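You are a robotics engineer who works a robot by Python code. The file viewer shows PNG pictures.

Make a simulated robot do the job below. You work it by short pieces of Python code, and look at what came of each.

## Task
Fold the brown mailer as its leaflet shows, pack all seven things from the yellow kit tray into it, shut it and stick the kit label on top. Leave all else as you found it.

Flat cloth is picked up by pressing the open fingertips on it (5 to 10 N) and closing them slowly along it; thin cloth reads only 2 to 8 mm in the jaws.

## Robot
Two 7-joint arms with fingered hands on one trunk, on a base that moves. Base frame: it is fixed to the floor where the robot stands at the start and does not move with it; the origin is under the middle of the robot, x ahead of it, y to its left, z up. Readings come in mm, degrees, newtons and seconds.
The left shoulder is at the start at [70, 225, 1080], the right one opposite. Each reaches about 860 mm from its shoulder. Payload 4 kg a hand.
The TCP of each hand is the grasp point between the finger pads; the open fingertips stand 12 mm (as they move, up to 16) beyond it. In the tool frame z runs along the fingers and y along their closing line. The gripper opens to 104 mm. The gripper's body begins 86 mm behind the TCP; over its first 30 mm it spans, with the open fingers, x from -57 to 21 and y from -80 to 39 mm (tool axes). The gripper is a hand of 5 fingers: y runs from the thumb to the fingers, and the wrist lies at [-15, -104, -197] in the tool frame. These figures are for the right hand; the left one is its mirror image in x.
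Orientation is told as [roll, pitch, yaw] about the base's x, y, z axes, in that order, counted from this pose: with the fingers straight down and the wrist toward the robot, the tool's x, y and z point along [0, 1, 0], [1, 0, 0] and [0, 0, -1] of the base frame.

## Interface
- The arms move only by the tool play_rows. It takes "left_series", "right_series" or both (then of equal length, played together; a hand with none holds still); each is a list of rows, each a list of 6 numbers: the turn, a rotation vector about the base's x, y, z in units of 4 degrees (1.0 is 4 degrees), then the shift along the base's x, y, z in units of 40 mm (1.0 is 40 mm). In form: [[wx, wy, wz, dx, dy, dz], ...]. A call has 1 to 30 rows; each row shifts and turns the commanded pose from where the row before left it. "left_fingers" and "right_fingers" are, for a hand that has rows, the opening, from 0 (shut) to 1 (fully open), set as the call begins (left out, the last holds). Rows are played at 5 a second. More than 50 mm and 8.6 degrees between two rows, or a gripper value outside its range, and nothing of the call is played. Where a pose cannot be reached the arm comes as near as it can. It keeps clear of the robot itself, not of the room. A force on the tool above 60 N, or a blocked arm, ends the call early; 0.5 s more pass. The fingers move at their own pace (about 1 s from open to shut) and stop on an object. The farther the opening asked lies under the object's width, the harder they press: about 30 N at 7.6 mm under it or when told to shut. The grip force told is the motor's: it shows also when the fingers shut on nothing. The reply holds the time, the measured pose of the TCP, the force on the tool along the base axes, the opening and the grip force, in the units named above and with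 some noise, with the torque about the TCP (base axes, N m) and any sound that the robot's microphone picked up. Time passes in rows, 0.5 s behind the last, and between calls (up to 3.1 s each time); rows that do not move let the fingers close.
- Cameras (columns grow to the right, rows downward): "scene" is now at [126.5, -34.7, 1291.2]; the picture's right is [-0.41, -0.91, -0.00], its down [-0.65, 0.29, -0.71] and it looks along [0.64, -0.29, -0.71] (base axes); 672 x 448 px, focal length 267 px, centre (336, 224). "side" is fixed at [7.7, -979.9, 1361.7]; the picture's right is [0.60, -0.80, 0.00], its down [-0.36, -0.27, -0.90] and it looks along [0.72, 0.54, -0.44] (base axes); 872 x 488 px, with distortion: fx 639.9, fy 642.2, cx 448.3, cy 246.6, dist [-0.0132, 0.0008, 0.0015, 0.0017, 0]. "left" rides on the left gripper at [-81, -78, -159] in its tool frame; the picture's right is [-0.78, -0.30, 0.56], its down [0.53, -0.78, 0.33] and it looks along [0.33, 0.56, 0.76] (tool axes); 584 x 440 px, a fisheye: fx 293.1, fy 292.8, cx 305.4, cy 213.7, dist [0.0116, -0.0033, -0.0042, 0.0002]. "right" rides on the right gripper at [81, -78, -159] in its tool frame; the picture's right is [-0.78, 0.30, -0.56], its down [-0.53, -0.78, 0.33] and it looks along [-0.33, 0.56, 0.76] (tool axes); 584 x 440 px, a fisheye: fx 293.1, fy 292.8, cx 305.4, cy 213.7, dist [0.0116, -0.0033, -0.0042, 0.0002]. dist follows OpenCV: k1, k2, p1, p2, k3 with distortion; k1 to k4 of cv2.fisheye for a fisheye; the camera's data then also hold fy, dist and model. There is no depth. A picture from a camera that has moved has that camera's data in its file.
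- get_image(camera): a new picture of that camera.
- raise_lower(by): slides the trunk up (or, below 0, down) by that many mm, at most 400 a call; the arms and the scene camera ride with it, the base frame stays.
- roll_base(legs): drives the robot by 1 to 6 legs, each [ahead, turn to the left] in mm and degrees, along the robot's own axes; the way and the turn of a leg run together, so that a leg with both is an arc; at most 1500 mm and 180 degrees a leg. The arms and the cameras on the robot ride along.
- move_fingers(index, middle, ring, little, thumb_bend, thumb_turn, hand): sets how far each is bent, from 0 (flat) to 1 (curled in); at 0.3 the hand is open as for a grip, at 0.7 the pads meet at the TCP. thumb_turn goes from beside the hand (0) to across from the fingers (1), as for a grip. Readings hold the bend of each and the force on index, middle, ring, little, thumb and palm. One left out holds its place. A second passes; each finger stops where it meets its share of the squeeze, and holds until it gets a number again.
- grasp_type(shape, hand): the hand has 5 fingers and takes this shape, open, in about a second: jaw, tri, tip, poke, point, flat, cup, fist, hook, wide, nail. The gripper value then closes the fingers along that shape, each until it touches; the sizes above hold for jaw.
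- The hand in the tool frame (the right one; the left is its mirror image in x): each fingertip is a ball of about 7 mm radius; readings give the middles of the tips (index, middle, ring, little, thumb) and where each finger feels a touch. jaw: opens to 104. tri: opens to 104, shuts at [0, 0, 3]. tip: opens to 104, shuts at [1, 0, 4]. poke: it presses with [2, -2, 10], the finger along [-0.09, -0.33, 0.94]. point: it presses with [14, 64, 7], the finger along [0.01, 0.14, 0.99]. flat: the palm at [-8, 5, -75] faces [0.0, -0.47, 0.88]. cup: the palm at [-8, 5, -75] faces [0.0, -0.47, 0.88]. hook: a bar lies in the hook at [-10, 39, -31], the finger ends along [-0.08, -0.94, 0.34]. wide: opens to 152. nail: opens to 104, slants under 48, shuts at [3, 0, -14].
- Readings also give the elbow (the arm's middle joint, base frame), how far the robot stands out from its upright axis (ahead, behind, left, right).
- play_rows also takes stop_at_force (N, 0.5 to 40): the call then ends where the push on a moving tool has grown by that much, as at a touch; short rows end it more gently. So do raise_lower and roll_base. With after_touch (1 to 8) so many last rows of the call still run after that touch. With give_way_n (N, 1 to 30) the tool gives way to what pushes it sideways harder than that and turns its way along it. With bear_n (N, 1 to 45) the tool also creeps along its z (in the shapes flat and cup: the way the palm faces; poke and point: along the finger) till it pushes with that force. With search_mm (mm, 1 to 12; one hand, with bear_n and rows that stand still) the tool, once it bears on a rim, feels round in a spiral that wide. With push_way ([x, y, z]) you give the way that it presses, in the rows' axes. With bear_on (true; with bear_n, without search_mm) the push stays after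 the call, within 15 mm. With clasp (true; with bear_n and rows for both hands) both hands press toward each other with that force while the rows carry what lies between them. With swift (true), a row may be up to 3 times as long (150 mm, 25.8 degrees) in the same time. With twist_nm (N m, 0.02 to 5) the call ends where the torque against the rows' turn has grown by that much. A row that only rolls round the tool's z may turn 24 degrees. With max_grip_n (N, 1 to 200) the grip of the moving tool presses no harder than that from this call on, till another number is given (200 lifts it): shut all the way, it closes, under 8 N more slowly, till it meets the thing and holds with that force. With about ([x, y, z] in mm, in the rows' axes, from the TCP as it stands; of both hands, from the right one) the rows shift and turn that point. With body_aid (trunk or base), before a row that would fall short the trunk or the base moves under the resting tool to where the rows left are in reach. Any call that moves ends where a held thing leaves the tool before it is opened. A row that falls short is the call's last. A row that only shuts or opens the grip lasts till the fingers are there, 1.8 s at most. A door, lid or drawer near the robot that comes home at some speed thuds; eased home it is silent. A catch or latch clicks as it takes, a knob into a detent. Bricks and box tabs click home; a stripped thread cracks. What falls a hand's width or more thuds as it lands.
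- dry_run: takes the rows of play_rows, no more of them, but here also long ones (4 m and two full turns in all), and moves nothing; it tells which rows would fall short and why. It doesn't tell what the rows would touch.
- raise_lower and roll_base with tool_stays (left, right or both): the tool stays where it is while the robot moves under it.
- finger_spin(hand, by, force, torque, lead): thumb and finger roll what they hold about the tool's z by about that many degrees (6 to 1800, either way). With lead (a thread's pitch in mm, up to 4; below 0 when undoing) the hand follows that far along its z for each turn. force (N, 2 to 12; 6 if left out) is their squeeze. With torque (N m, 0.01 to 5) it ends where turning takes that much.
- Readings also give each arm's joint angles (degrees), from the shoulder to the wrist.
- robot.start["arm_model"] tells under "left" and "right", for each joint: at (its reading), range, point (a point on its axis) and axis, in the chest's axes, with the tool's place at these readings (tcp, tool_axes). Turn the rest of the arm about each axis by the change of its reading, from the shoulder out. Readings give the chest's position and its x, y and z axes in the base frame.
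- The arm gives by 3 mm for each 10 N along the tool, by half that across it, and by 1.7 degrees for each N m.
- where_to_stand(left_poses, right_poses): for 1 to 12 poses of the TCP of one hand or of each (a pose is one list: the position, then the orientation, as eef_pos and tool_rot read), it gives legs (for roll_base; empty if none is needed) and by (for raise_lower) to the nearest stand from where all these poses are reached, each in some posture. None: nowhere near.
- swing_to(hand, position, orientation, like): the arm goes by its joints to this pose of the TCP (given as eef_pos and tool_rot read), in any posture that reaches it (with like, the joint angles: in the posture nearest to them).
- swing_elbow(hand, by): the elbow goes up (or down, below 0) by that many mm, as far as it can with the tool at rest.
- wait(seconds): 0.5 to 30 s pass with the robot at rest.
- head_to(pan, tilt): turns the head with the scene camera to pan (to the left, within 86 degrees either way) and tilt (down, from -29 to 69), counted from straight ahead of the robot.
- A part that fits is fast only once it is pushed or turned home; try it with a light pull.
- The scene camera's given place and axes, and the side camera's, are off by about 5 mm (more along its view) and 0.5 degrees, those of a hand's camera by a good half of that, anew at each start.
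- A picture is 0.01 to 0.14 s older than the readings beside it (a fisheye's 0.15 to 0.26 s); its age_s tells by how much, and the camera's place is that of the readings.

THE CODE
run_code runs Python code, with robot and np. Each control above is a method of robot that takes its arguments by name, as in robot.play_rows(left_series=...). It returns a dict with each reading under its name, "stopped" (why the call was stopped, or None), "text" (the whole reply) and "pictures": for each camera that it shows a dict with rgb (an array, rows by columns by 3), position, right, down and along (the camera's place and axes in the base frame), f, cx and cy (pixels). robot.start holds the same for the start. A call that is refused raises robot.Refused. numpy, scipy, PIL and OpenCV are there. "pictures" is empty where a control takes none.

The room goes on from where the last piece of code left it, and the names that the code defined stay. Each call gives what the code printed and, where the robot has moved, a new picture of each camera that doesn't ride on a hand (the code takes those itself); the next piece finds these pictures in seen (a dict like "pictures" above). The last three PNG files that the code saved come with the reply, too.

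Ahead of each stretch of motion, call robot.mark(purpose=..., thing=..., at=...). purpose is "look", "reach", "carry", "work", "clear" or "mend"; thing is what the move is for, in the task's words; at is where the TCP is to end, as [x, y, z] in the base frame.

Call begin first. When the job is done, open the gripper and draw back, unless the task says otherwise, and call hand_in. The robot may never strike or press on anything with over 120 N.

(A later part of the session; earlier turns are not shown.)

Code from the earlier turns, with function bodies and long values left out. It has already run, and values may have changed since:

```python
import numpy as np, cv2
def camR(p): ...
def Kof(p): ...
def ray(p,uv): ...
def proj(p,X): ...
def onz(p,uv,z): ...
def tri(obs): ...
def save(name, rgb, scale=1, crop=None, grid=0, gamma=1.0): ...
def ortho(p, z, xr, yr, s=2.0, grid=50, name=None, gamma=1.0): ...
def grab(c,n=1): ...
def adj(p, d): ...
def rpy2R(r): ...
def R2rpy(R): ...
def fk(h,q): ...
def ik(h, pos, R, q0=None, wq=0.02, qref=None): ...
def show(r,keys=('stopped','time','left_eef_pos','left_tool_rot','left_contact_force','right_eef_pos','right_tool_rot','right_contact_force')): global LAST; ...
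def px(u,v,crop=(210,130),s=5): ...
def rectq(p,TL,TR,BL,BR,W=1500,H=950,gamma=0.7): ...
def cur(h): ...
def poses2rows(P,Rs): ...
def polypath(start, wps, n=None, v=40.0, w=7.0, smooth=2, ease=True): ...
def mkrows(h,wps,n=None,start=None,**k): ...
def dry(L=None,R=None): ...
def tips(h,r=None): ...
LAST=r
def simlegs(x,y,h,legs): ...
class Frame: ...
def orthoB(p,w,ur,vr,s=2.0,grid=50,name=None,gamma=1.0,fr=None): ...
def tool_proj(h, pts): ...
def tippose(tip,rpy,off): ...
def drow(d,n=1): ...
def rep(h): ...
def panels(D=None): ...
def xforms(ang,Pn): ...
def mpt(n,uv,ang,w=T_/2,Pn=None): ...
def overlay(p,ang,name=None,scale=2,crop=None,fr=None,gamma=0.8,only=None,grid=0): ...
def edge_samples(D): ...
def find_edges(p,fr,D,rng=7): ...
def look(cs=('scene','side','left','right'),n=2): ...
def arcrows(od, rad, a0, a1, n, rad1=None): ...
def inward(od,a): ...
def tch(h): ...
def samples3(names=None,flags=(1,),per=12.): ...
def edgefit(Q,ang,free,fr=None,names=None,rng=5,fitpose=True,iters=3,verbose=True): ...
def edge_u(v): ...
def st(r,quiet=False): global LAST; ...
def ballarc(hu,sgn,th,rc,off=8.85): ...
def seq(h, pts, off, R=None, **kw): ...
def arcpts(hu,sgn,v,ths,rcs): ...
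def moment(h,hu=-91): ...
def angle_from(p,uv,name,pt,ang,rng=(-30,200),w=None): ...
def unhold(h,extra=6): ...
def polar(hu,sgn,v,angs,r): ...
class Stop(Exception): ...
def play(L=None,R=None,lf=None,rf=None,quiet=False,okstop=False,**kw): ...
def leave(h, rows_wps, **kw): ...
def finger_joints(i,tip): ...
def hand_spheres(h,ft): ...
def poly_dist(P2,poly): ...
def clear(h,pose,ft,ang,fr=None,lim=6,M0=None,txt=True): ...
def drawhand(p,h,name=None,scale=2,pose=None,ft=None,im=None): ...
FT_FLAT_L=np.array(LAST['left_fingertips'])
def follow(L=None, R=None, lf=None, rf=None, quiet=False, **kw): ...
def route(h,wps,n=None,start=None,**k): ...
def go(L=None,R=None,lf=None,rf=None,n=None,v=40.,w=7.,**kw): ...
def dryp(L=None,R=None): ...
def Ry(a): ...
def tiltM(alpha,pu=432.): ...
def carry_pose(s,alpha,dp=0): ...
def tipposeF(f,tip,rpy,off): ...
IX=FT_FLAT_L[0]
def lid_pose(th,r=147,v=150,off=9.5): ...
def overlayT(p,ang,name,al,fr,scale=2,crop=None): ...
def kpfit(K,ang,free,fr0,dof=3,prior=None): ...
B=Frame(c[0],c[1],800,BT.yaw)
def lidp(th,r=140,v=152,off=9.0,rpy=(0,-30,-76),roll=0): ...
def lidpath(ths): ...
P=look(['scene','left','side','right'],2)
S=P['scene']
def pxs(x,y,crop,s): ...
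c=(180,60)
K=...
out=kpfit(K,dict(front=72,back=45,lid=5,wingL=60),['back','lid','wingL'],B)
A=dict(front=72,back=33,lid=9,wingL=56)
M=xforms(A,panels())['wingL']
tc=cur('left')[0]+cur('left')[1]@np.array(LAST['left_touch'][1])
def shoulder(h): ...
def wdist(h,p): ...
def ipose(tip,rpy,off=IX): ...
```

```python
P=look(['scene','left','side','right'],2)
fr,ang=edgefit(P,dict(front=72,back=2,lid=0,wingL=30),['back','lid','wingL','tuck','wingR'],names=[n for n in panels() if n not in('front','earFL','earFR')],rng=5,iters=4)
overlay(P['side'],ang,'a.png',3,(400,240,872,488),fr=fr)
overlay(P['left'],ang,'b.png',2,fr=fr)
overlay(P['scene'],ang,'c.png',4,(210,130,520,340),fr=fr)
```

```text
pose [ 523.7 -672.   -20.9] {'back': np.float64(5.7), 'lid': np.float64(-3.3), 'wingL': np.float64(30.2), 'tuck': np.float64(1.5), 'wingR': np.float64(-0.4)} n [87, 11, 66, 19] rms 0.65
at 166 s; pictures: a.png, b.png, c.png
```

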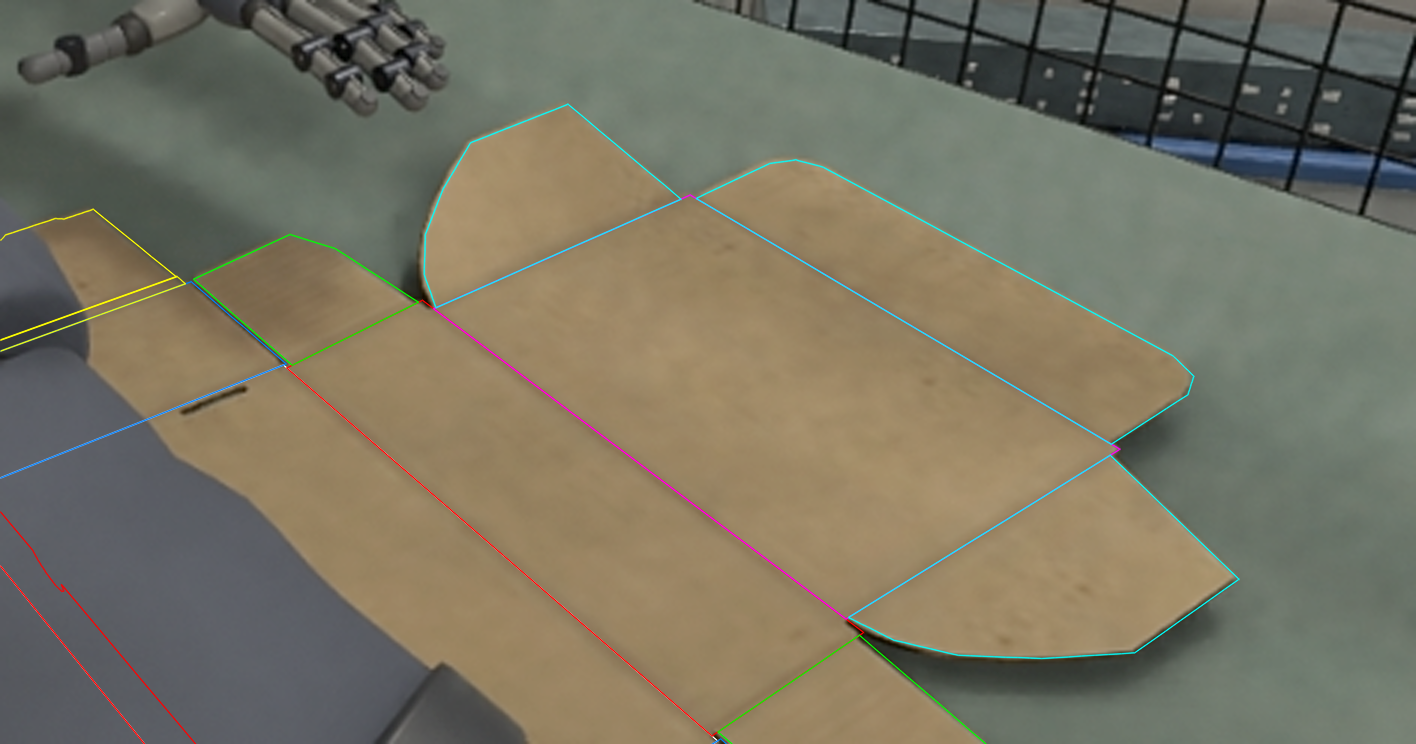

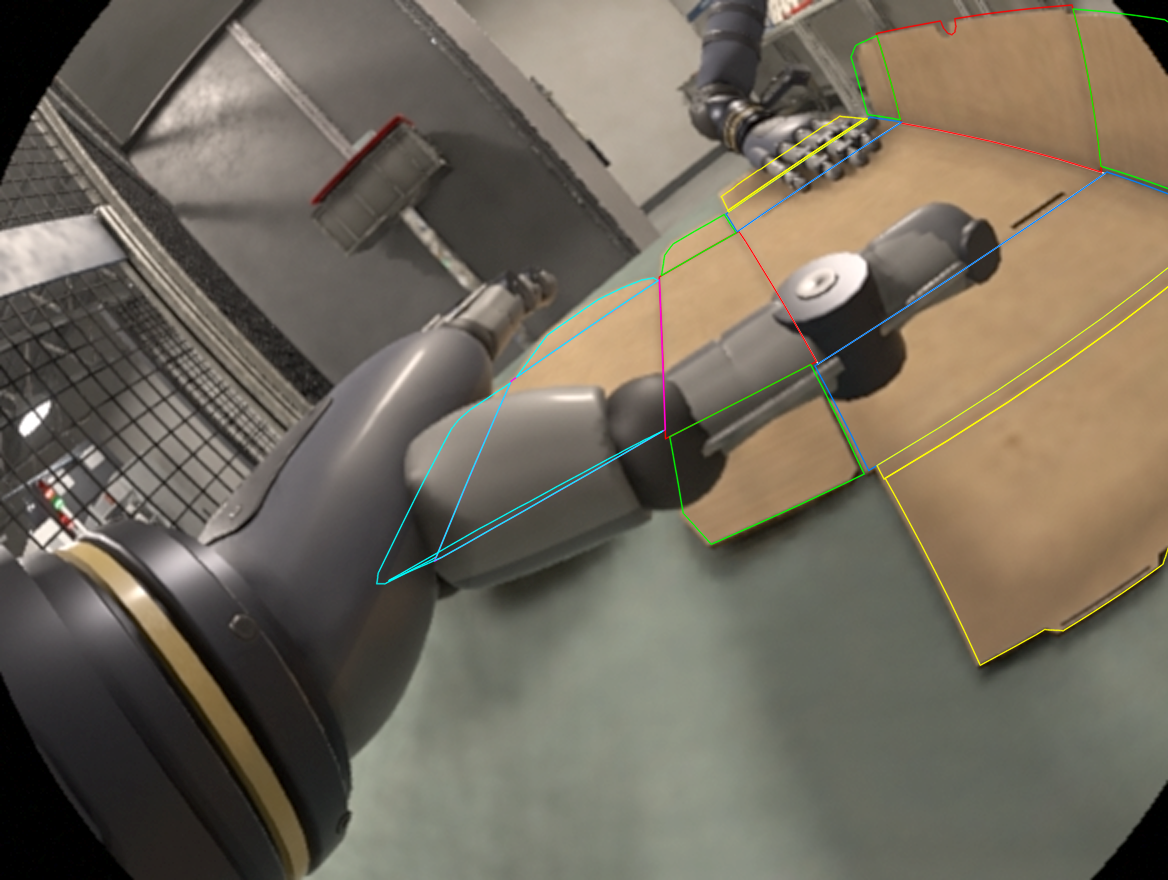

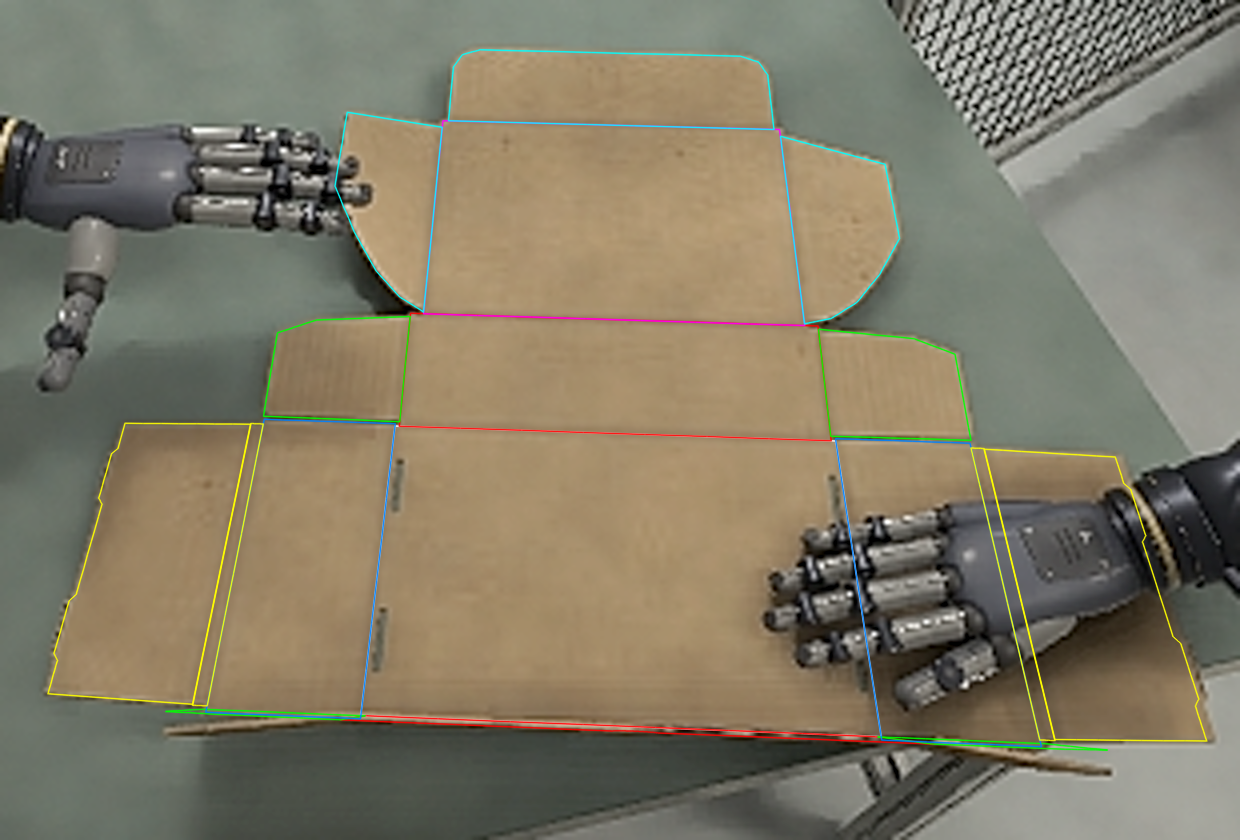

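```python
B.set(523.7,-672.0,800,-20.9)
FTL=np.array(LAST['left_fingertips']); A=dict(front=70,earFL=-13,earFR=-13,back=5.7,lid=-3.3,wingL=30)
wps=[ipose([195,212,75],(0,-27,-84)),ipose([220,222,30],(0,-23,-80)),ipose([226,195,12.5],(0,-22,-80)),ipose([226,150,12],(0,-22,-80)),ipose([226,106,12],(0,-22,-80))]
W1=route('left',wps[:3])+route('left',wps[3:],start=wps[2],v=22)
print(dryp(L=W1))
for p in W1: print(B.l(p[0]+p[1]@IX).round(0),wdist('left',p),clear('left',p,FTL,A,lim=6))
def lidpath(ths):
    return [lidp(th,r=np.interp(th,[10,60],[135,128]),v=np.interp(th,[10,60],[104,100]),rpy=(0,np.interp(th,[10,40],[-22,-30]),np.interp(th,[10,60],[-80,-92])),roll=np.interp(th,[110,156],[0,12])) for th in ths]
ths=[12,18,26,35,44,53,62,71,80,89,98,107,116,125,133,141,147,152,155]
LP=lidpath(ths)
for th,p in zip(ths,LP): print(th,wdist('left',p),clear('left',p,FTL,dict(front=70,earFL=-13,back=th-3,lid=6,wingL=30),lim=4))
```

```text
every row is in reach
[167. 178. 103.] 581.0 
[187. 202.  83.] 604.0 
[207. 217.  53.] 622.0 
[222. 211.  23.] 633.0 
[226. 195.  13.] 635.0 middle-table:3.8, ring-table:5.2, index-table:5.4
[226. 186.  12.] 633.0 middle-table:3.7, ring-table:5.1, index-table:5.3
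[226. 168.  12.] 629.0 middle-table:3.5, ring-table:4.9, index-table:5.1
[226. 151.  12.] 625.0 middle-wingL:1.2, index-wingL:1.8, middle-table:3.3, ring-table:4.7, index-table:4.9
[226. 133.  12.] 622.0 index-wingL:-7.1, middle-lid:-6.7, middle-wingL:-6.2, index-lid:-2.7, ring-wingL:-1.6, ring-lid:3.0, middle-table:3.3, ring-table:4.7, index-table:4.9
[226. 115.  12.] 619.0 middle-wingL:-9.8, index-wingL:-9.4, ring-lid:-8.5, ring-wingL:-8.5, middle-lid:-8.3, index-lid:-8.0, little-wingL:-1.0, middle-table:3.3, ring-table:4.7, index-table:4.9
[226. 106.  12.] 618.0 middle-wingL:-9.8, index-wingL:-9.6, ring-wingL:-9.5, ring-lid:-8.5, middle-lid:-8.3, index-lid:-8.0, little-wingL:-5.5, palm-wingL:0.4, middle-table:3.3, little-lid:4.6, ring-table:4.7, index-table:4.9
12 615.0 index-wingL:-10.2, index-lid:-8.2, middle-lid:-3.6, middle-wingL:-3.5, ring-lid:3.4, ring-wingL:3.4
18 615.0 index-wingL:-9.8, index-lid:-8.9, middle-lid:-1.1, middle-wingL:-1.1
26 613.0 index-wingL:-9.8, index-lid:-9.7, middle-lid:2.2, middle-wingL:2.2
35 609.0 index-lid:-9.2, index-wingL:-8.2
44 602.0 index-lid:-7.3, index-wingL:-6.6
53 591.0 index-lid:-5.6, index-wingL:-4.7
62 578.0 index-lid:-3.9, index-wingL:-2.9
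71 559.0 index-lid:-2.8, index-wingL:-1.6
80 539.0 index-lid:-1.9, index-wingL:-0.4
89 519.0 index-lid:-1.8, index-wingL:0.8
98 501.0 index-lid:-1.7, index-wingL:1.9
107 485.0 index-lid:-1.6, index-wingL:2.9
116 472.0 index-lid:-1.6, index-wingL:4.0
125 464.0 index-lid:-1.5
133 459.0 index-lid:-1.5
141 457.0 index-lid:-1.4
147 457.0 index-lid:-1.4
152 459.0 index-lid:-1.4
155 461.0 index-lid:-1.4, middle-lid:2.7
at 166 s; pictures: scene, side
```

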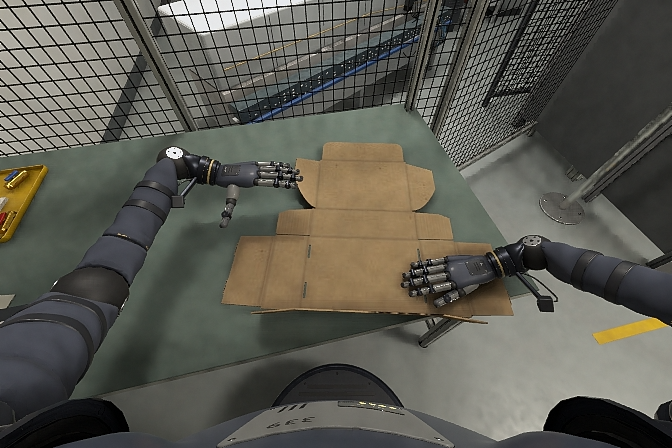

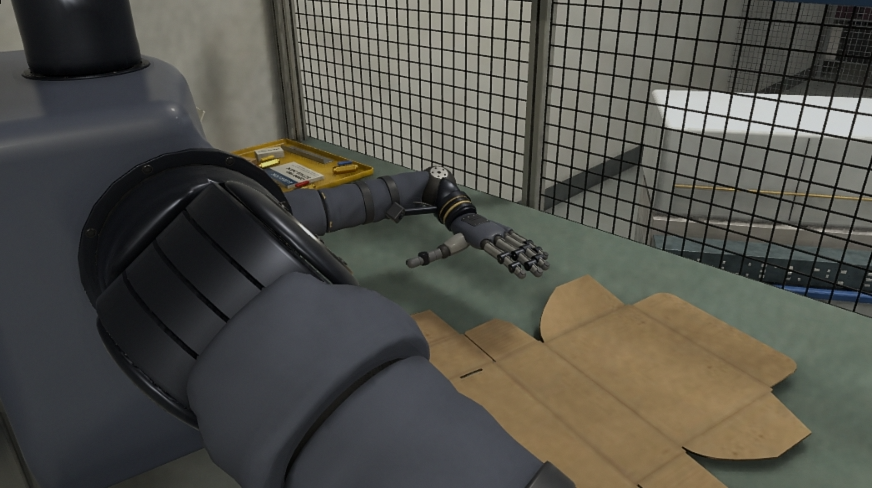

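```python
r=robot.play_rows(right_series=[[0.]*6]*2,bear_n=30,push_way=[0,0,-1],bear_on=True); st(r,True)
wps=[ipose([193,210,75],(0,-27,-83)),ipose([218,218,32],(0,-23,-78)),ipose([224,192,12],(0,-22,-77)),ipose([226,150,10.8],(0,-22,-79)),ipose([226,104,10.8],(0,-22,-80))]
W1=route('left',wps[:3])+route('left',wps[3:],start=wps[2],v=20)
follow(L=W1)
rep('left');rep('right');print(LAST['left_touch'],LAST['left_fingertips'])
P=look(['scene','side'],2)
overlay(P['side'],dict(front=70,back=10,lid=0,wingL=30),'a.png',3,(400,200,872,488))
overlay(P['scene'],dict(front=70,back=10,lid=0,wingL=30),'c.png',4,(210,130,520,340))
```

```text
t 170.0
   L [224.2, 187.0, -47.6] [0.3, -22.4, -79.7] F [-0.7, 0.7, -1.8] open 167.6 ff [0.8, 0.0, 0.0, 0.0, 0.0, 0.1]
   R [-28.2, -175.4, -57.8] [1.6, -26.3, 99.4] F [0.7, -2.2, 29.3] open 0.1 ff [4.9, 12.2, 10.8, 0.1, 2.4, 0.0]
left tips(B) [[227.0, 106.6, 11.1], [250.5, 100.3, 10.9], [104.2, 242.3, 16.9]] F(B) [-0.7  0.7 -1.8]
right tips(B) [[-51.3, -103.8, 8.2], [-31.6, -87.4, 7.2], [-72.1, -152.4, 10.3]] F(B) [ 0.7 -2.2 29.3]
[[-12.8, 84.5, -48.0], None, None, None, None] [[-11.4, 96.0, -24.0], [10.5, 105.5, -19.7], [33.2, 98.2, -24.2], [54.8, 76.0, -35.9], [-107.7, -45.6, -89.1]]
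at 170 s; pictures: scene, side, a.png, c.png
```

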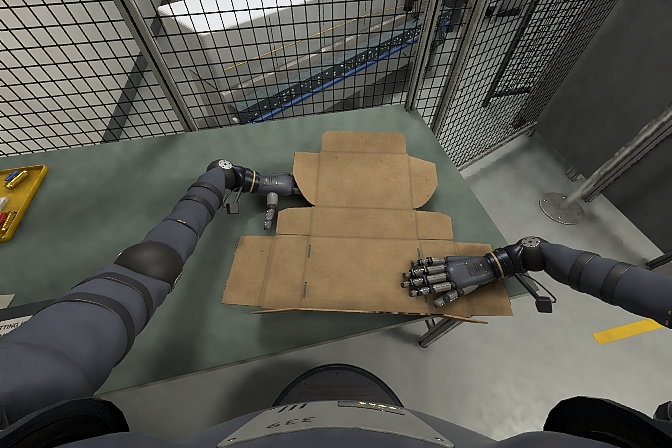

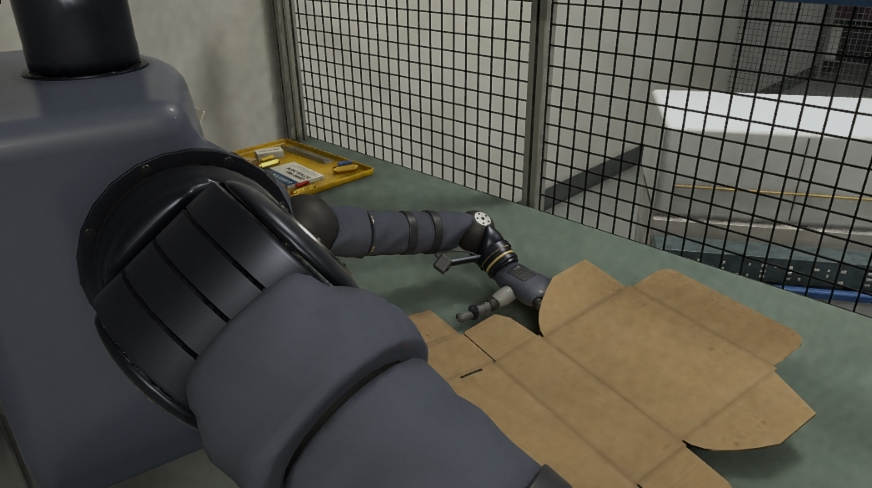

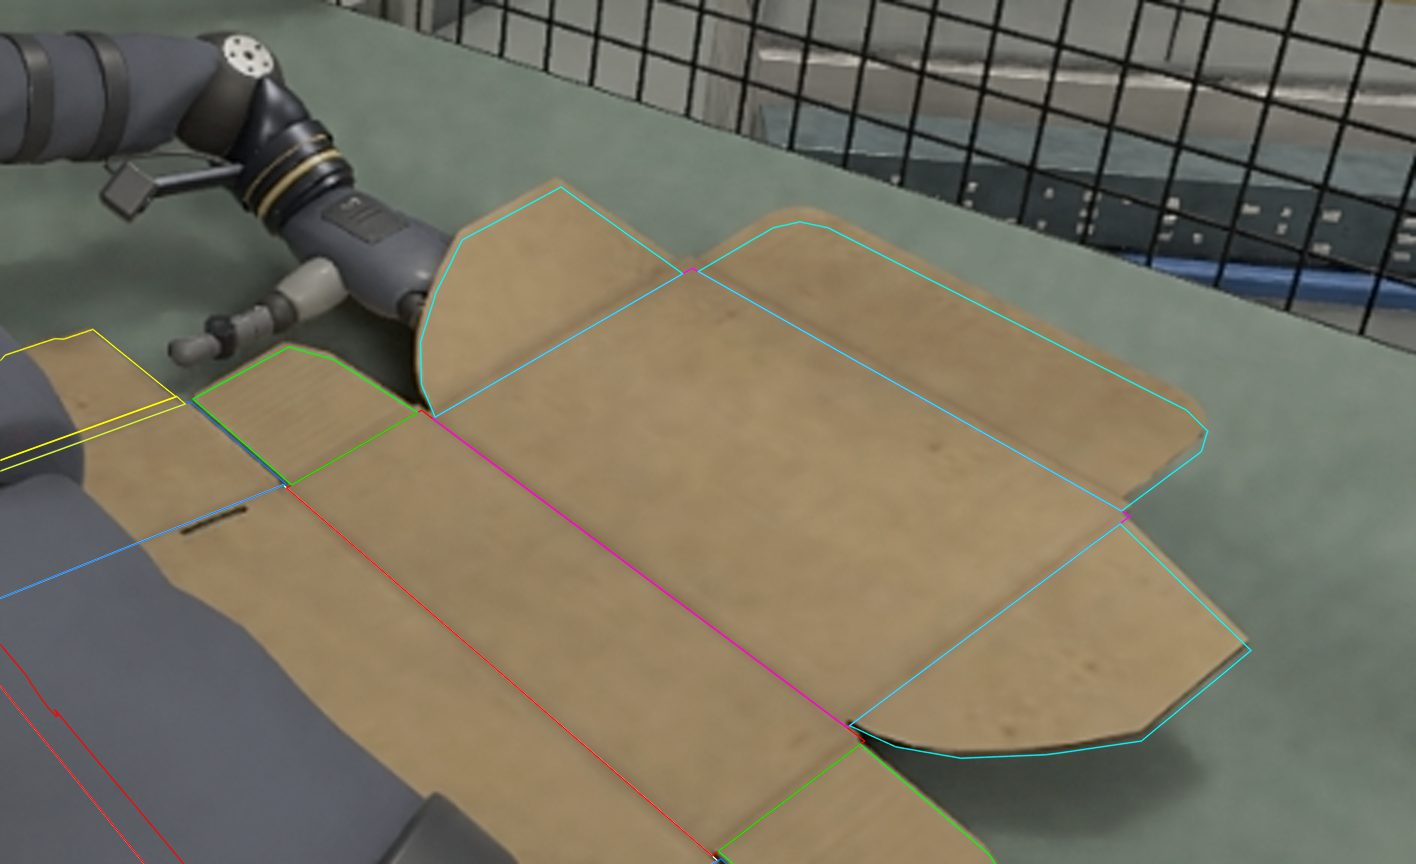

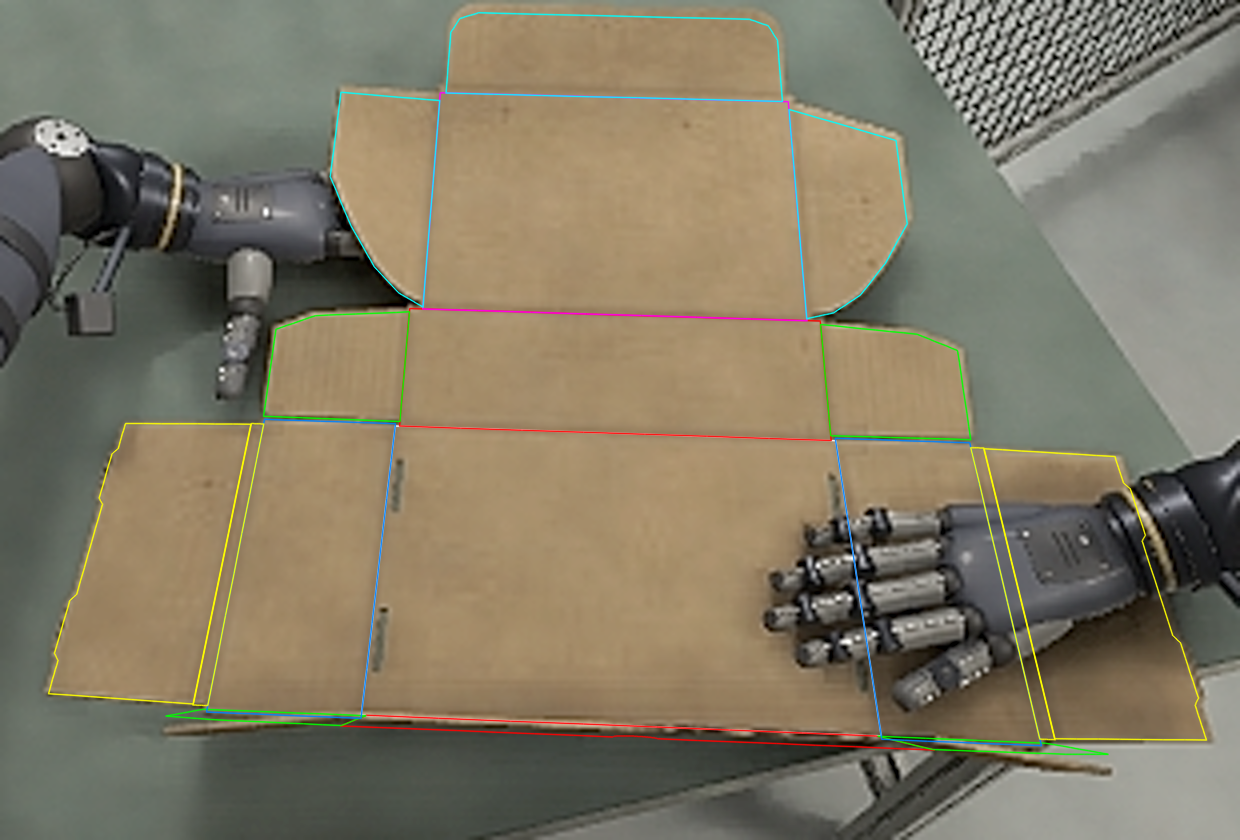

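```python
ths=[14,21,30,40,50,60,70,80,90,100,110,120,129,136,140]
LP=lidpath(ths)
print(dryp(L=LP))
robot.mark(purpose='work',thing='back wall of the brown mailer',at=LP[-1][0].round(0).tolist())
follow(L=LP)
rep('left');rep('right');print(LAST['left_touch'],LAST['left_fingertips'])
P=look(['scene','side','left','right'],2)
A=dict(front=70,back=137,lid=6,wingL=30,earFL=-13,earFR=-13)
overlay(P['side'],A,'a.png',2,(300,100,872,488))
overlay(P['left'],A,'b.png',2)
overlay(P['right'],A,'c.png',2)
```

```text
every row is in reach
t 173.5
   L [5.7, 170.4, 16.5] [-9.9, -29.8, -87.2] F [2.3, -0.2, 1.1] open 169.2 ff [2.4, 0.0, 0.0, 0.0, 0.1, 0.0]
   R [-27.9, -175.3, -57.7] [1.7, -26.3, 99.5] F [0.5, -2.4, 30.5] open 0.1 ff [5.0, 11.7, 11.2, 0.6, 1.9, 0.0]
left tips(B) [[5.1, 99.4, 87.8], [22.6, 88.0, 85.3], [-89.5, 258.3, 86.1]] F(B) [ 2.3 -0.2  1.1]
right tips(B) [[-51.6, -103.5, 7.4], [-31.5, -87.3, 7.3], [-71.7, -153.3, 9.5]] F(B) [ 0.5 -2.4 30.5]
[[-11.9, 95.7, -22.1], None, None, None, None] [[-8.6, 97.0, -25.5], [9.5, 106.4, -20.3], [33.2, 98.2, -24.2], [54.8, 76.0, -35.9], [-107.7, -45.6, -89.1]]
at 173 s; pictures: scene, side, a.png, b.png, c.png
```

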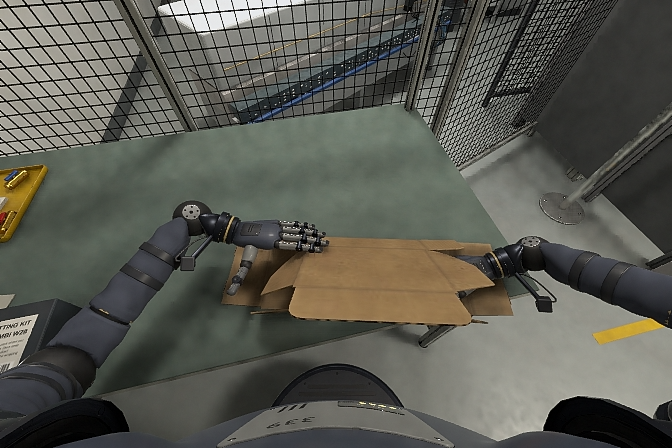

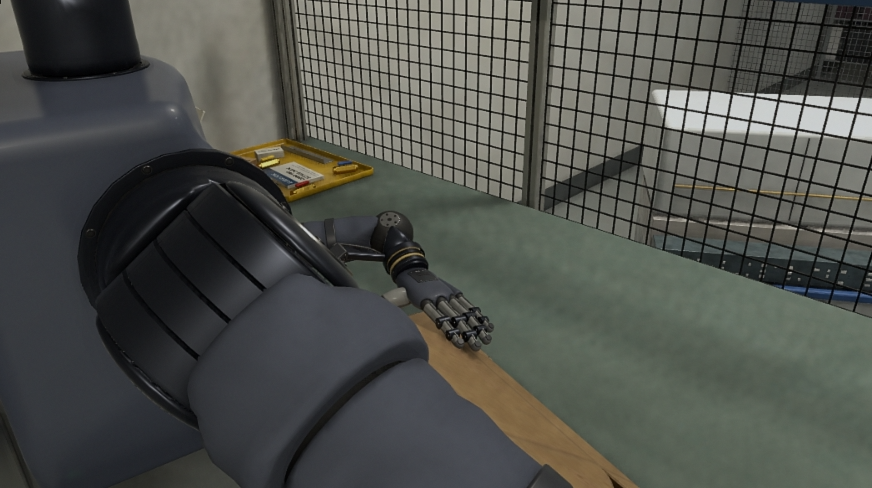

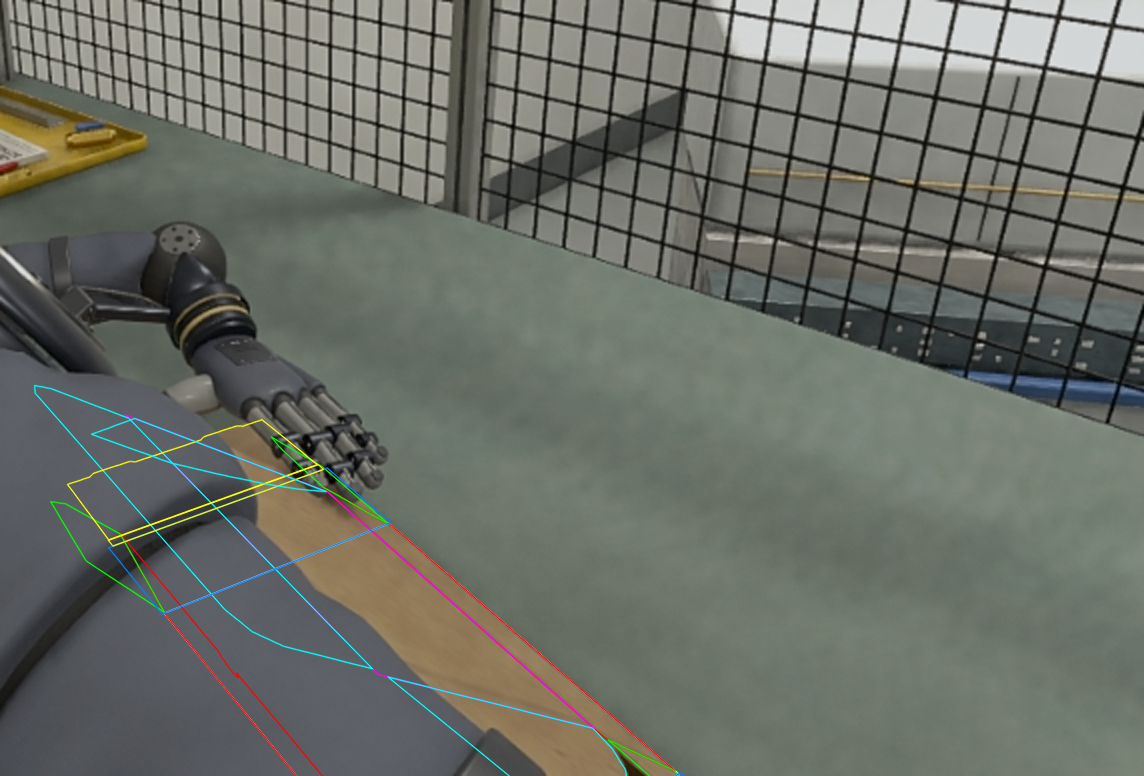

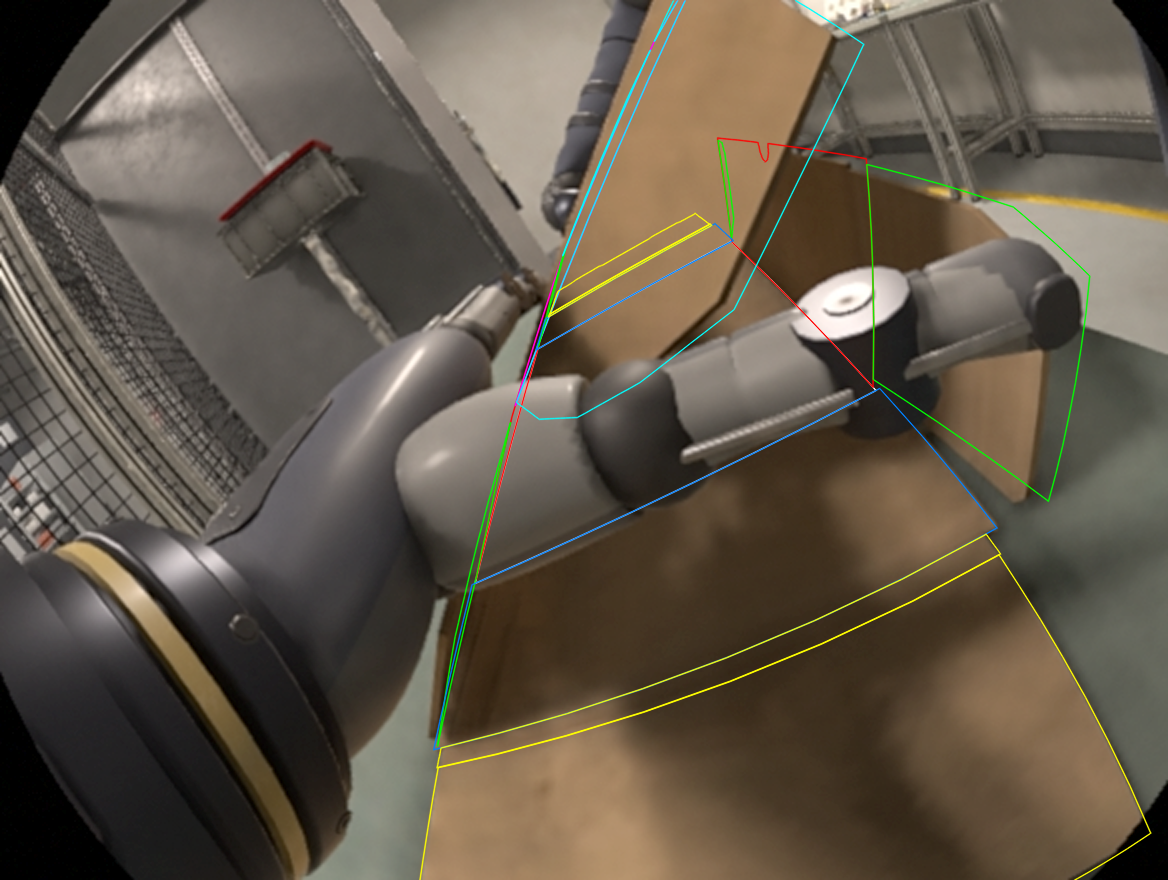

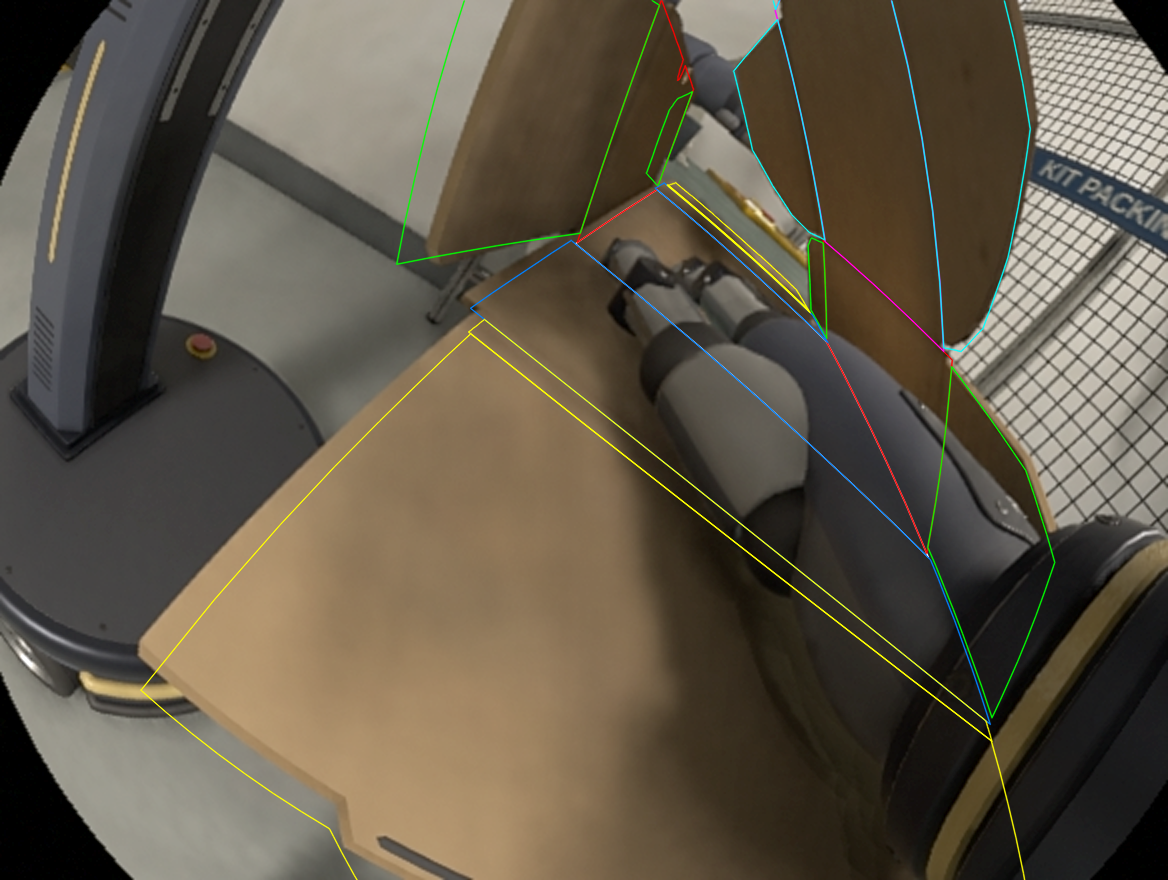

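```python
for back in [145,150,153,156,159]:
    for ear in [0,-12]:
        o=clear('right',cur('right'),LAST['right_fingertips'],dict(front=71,back=back,lid=3,earBR=ear,earFR=-10),lim=5,txt=False)
        print(back,ear,{f'{a}-{b}':v for (a,b),v in o.items() if b in('earBR','back','lid','wingR')})
for back in [150,153,156,159]:
    X=mpt('lid',(91.3+228,0),dict(back=back,lid=3)); print(back,X.round(0),'front top',mpt('front',(-174.7,0),dict(front=71)).round(0),'wing corner',mpt('wingL',[(323,201),(253,201)],dict(back=back,lid=3,wingL=30)).round(0).tolist())
```

```text
145 0 {'palm-earBR': -1.0}
145 -12 {}
150 0 {'palm-earBR': -6.5, 'little-earBR': 4.7}
150 -12 {}
153 0 {'palm-earBR': -9.6, 'little-earBR': 1.0}
153 -12 {}
156 0 {'little-back': 2.8, 'palm-earBR': -13.1, 'little-earBR': -2.8}
156 -12 {'little-back': 2.8, 'palm-earBR': 1.4, 'little-earBR': 1.4}
159 0 {'little-back': -0.5, 'ring-earBR': 4.2, 'palm-earBR': -15.2, 'little-earBR': -6.6}
159 -12 {'little-back': -0.5, 'palm-earBR': -2.4, 'little-earBR': -2.4}
150 [-110.    0.  108.] front top [-118.    0.   80.] wing corner [[-130.0, 191.0, 77.0], [-67.0, 191.0, 45.0]]
153 [-115.    0.   98.] front top [-118.    0.   80.] wing corner [[-134.0, 191.0, 65.0], [-70.0, 191.0, 37.0]]
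156 [-120.    0.   87.] front top [-118.    0.   80.] wing corner [[-137.0, 191.0, 54.0], [-71.0, 191.0, 28.0]]
159 [-124.    0.   76.] front top [-118.    0.   80.] wing corner [[-139.0, 191.0, 42.0], [-72.0, 191.0, 20.0]]
at 173 s; pictures: none, as the robot has not moved
```

```python
LP=lidpath([145,150,154,157,157.5])
follow(L=LP)
rep('left');rep('right')
P=look(['left','right'],1)
overlay(P['right'],dict(front=71,back=155,lid=3,wingL=20,earFL=-10,earFR=-10,earBR=-10),'c.png',2)
LP=lidpath([154,146,136,125,113,101,90,80,71,64,60])
follow(L=LP)
rep('left');rep('right')
P=look(['scene','side','left','right'],2)
fr,ang=edgefit(P,dict(front=71,back=68,lid=0,wingL=28,earFL=-10,earFR=-10),['back','lid','wingL','wingR','earBL','earBR'],names=[n for n in panels() if n not in('front','earFL','earFR')],rng=6,iters=4)
overlay(P['side'],ang,'a.png',2,(300,50,872,488),fr=fr)
overlay(P['scene'],ang,'b.png',3,(180,60,560,350),fr=fr)
```

```text
t 175.0
   L [-18.2, 169.4, -3.4] [-13.5, -30.9, -84.2] F [10.7, 1.4, 15.4] open 172.6 ff [6.8, 2.4, 1.2, 0.0, 0.0, 7.3]
   R [-28.0, -174.8, -57.4] [1.4, -26.4, 99.7] F [-0.8, -1.2, 32.1] open 96.3 ff [5.3, 12.2, 12.1, 1.3, 0.9, 0.0]
left tips(B) [[-8.8, 100.2, 76.4], [7.4, 87.5, 69.8], [-111.5, 257.0, 69.1]] F(B) [10.7  1.4 15.4]
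right tips(B) [[-52.1, -103.2, 7.8], [-31.7, -88.1, 6.1], [-70.8, -152.8, 12.5]] F(B) [-0.8 -1.2 32.1]
   >> stopped in row 4 (left hand): the held thing left the tool; the commanded pose is now the measured one
t 178.3
   L [177.2, 170.4, 37.4] [0.5, -29.8, -92.5] F [0.3, 1.0, 0.0] open 168.0 ff [0.0, 0.0, 0.0, 0.0, 0.0, 0.0]
   R [-27.6, -175.1, -57.9] [1.3, -26.5, 99.6] F [0.3, -1.0, 30.5] open 96.3 ff [4.5, 11.9, 11.7, 1.5, 0.6, 0.0]
left tips(B) [[163.2, 100.1, 106.6], [184.1, 87.2, 106.5], [72.4, 258.4, 91.2]] F(B) [0.3 1.  0. ]
right tips(B) [[-51.3, -103.3, 7.1], [-32.4, -88.0, 7.5], [-72.0, -154.0, 9.5]] F(B) [ 0.3 -1.  30.5]
pose [ 523.2 -670.8  -20.5] {'back': np.float64(60.3), 'lid': np.float64(7.6), 'wingL': np.float64(26.6), 'wingR': np.float64(1.0), 'earBL': np.float64(1.6), 'earBR': np.float64(3.2)} n [59, 35, 6, 22] rms 0.88
at 178 s; pictures: scene, side, c.png, a.png, b.png
```

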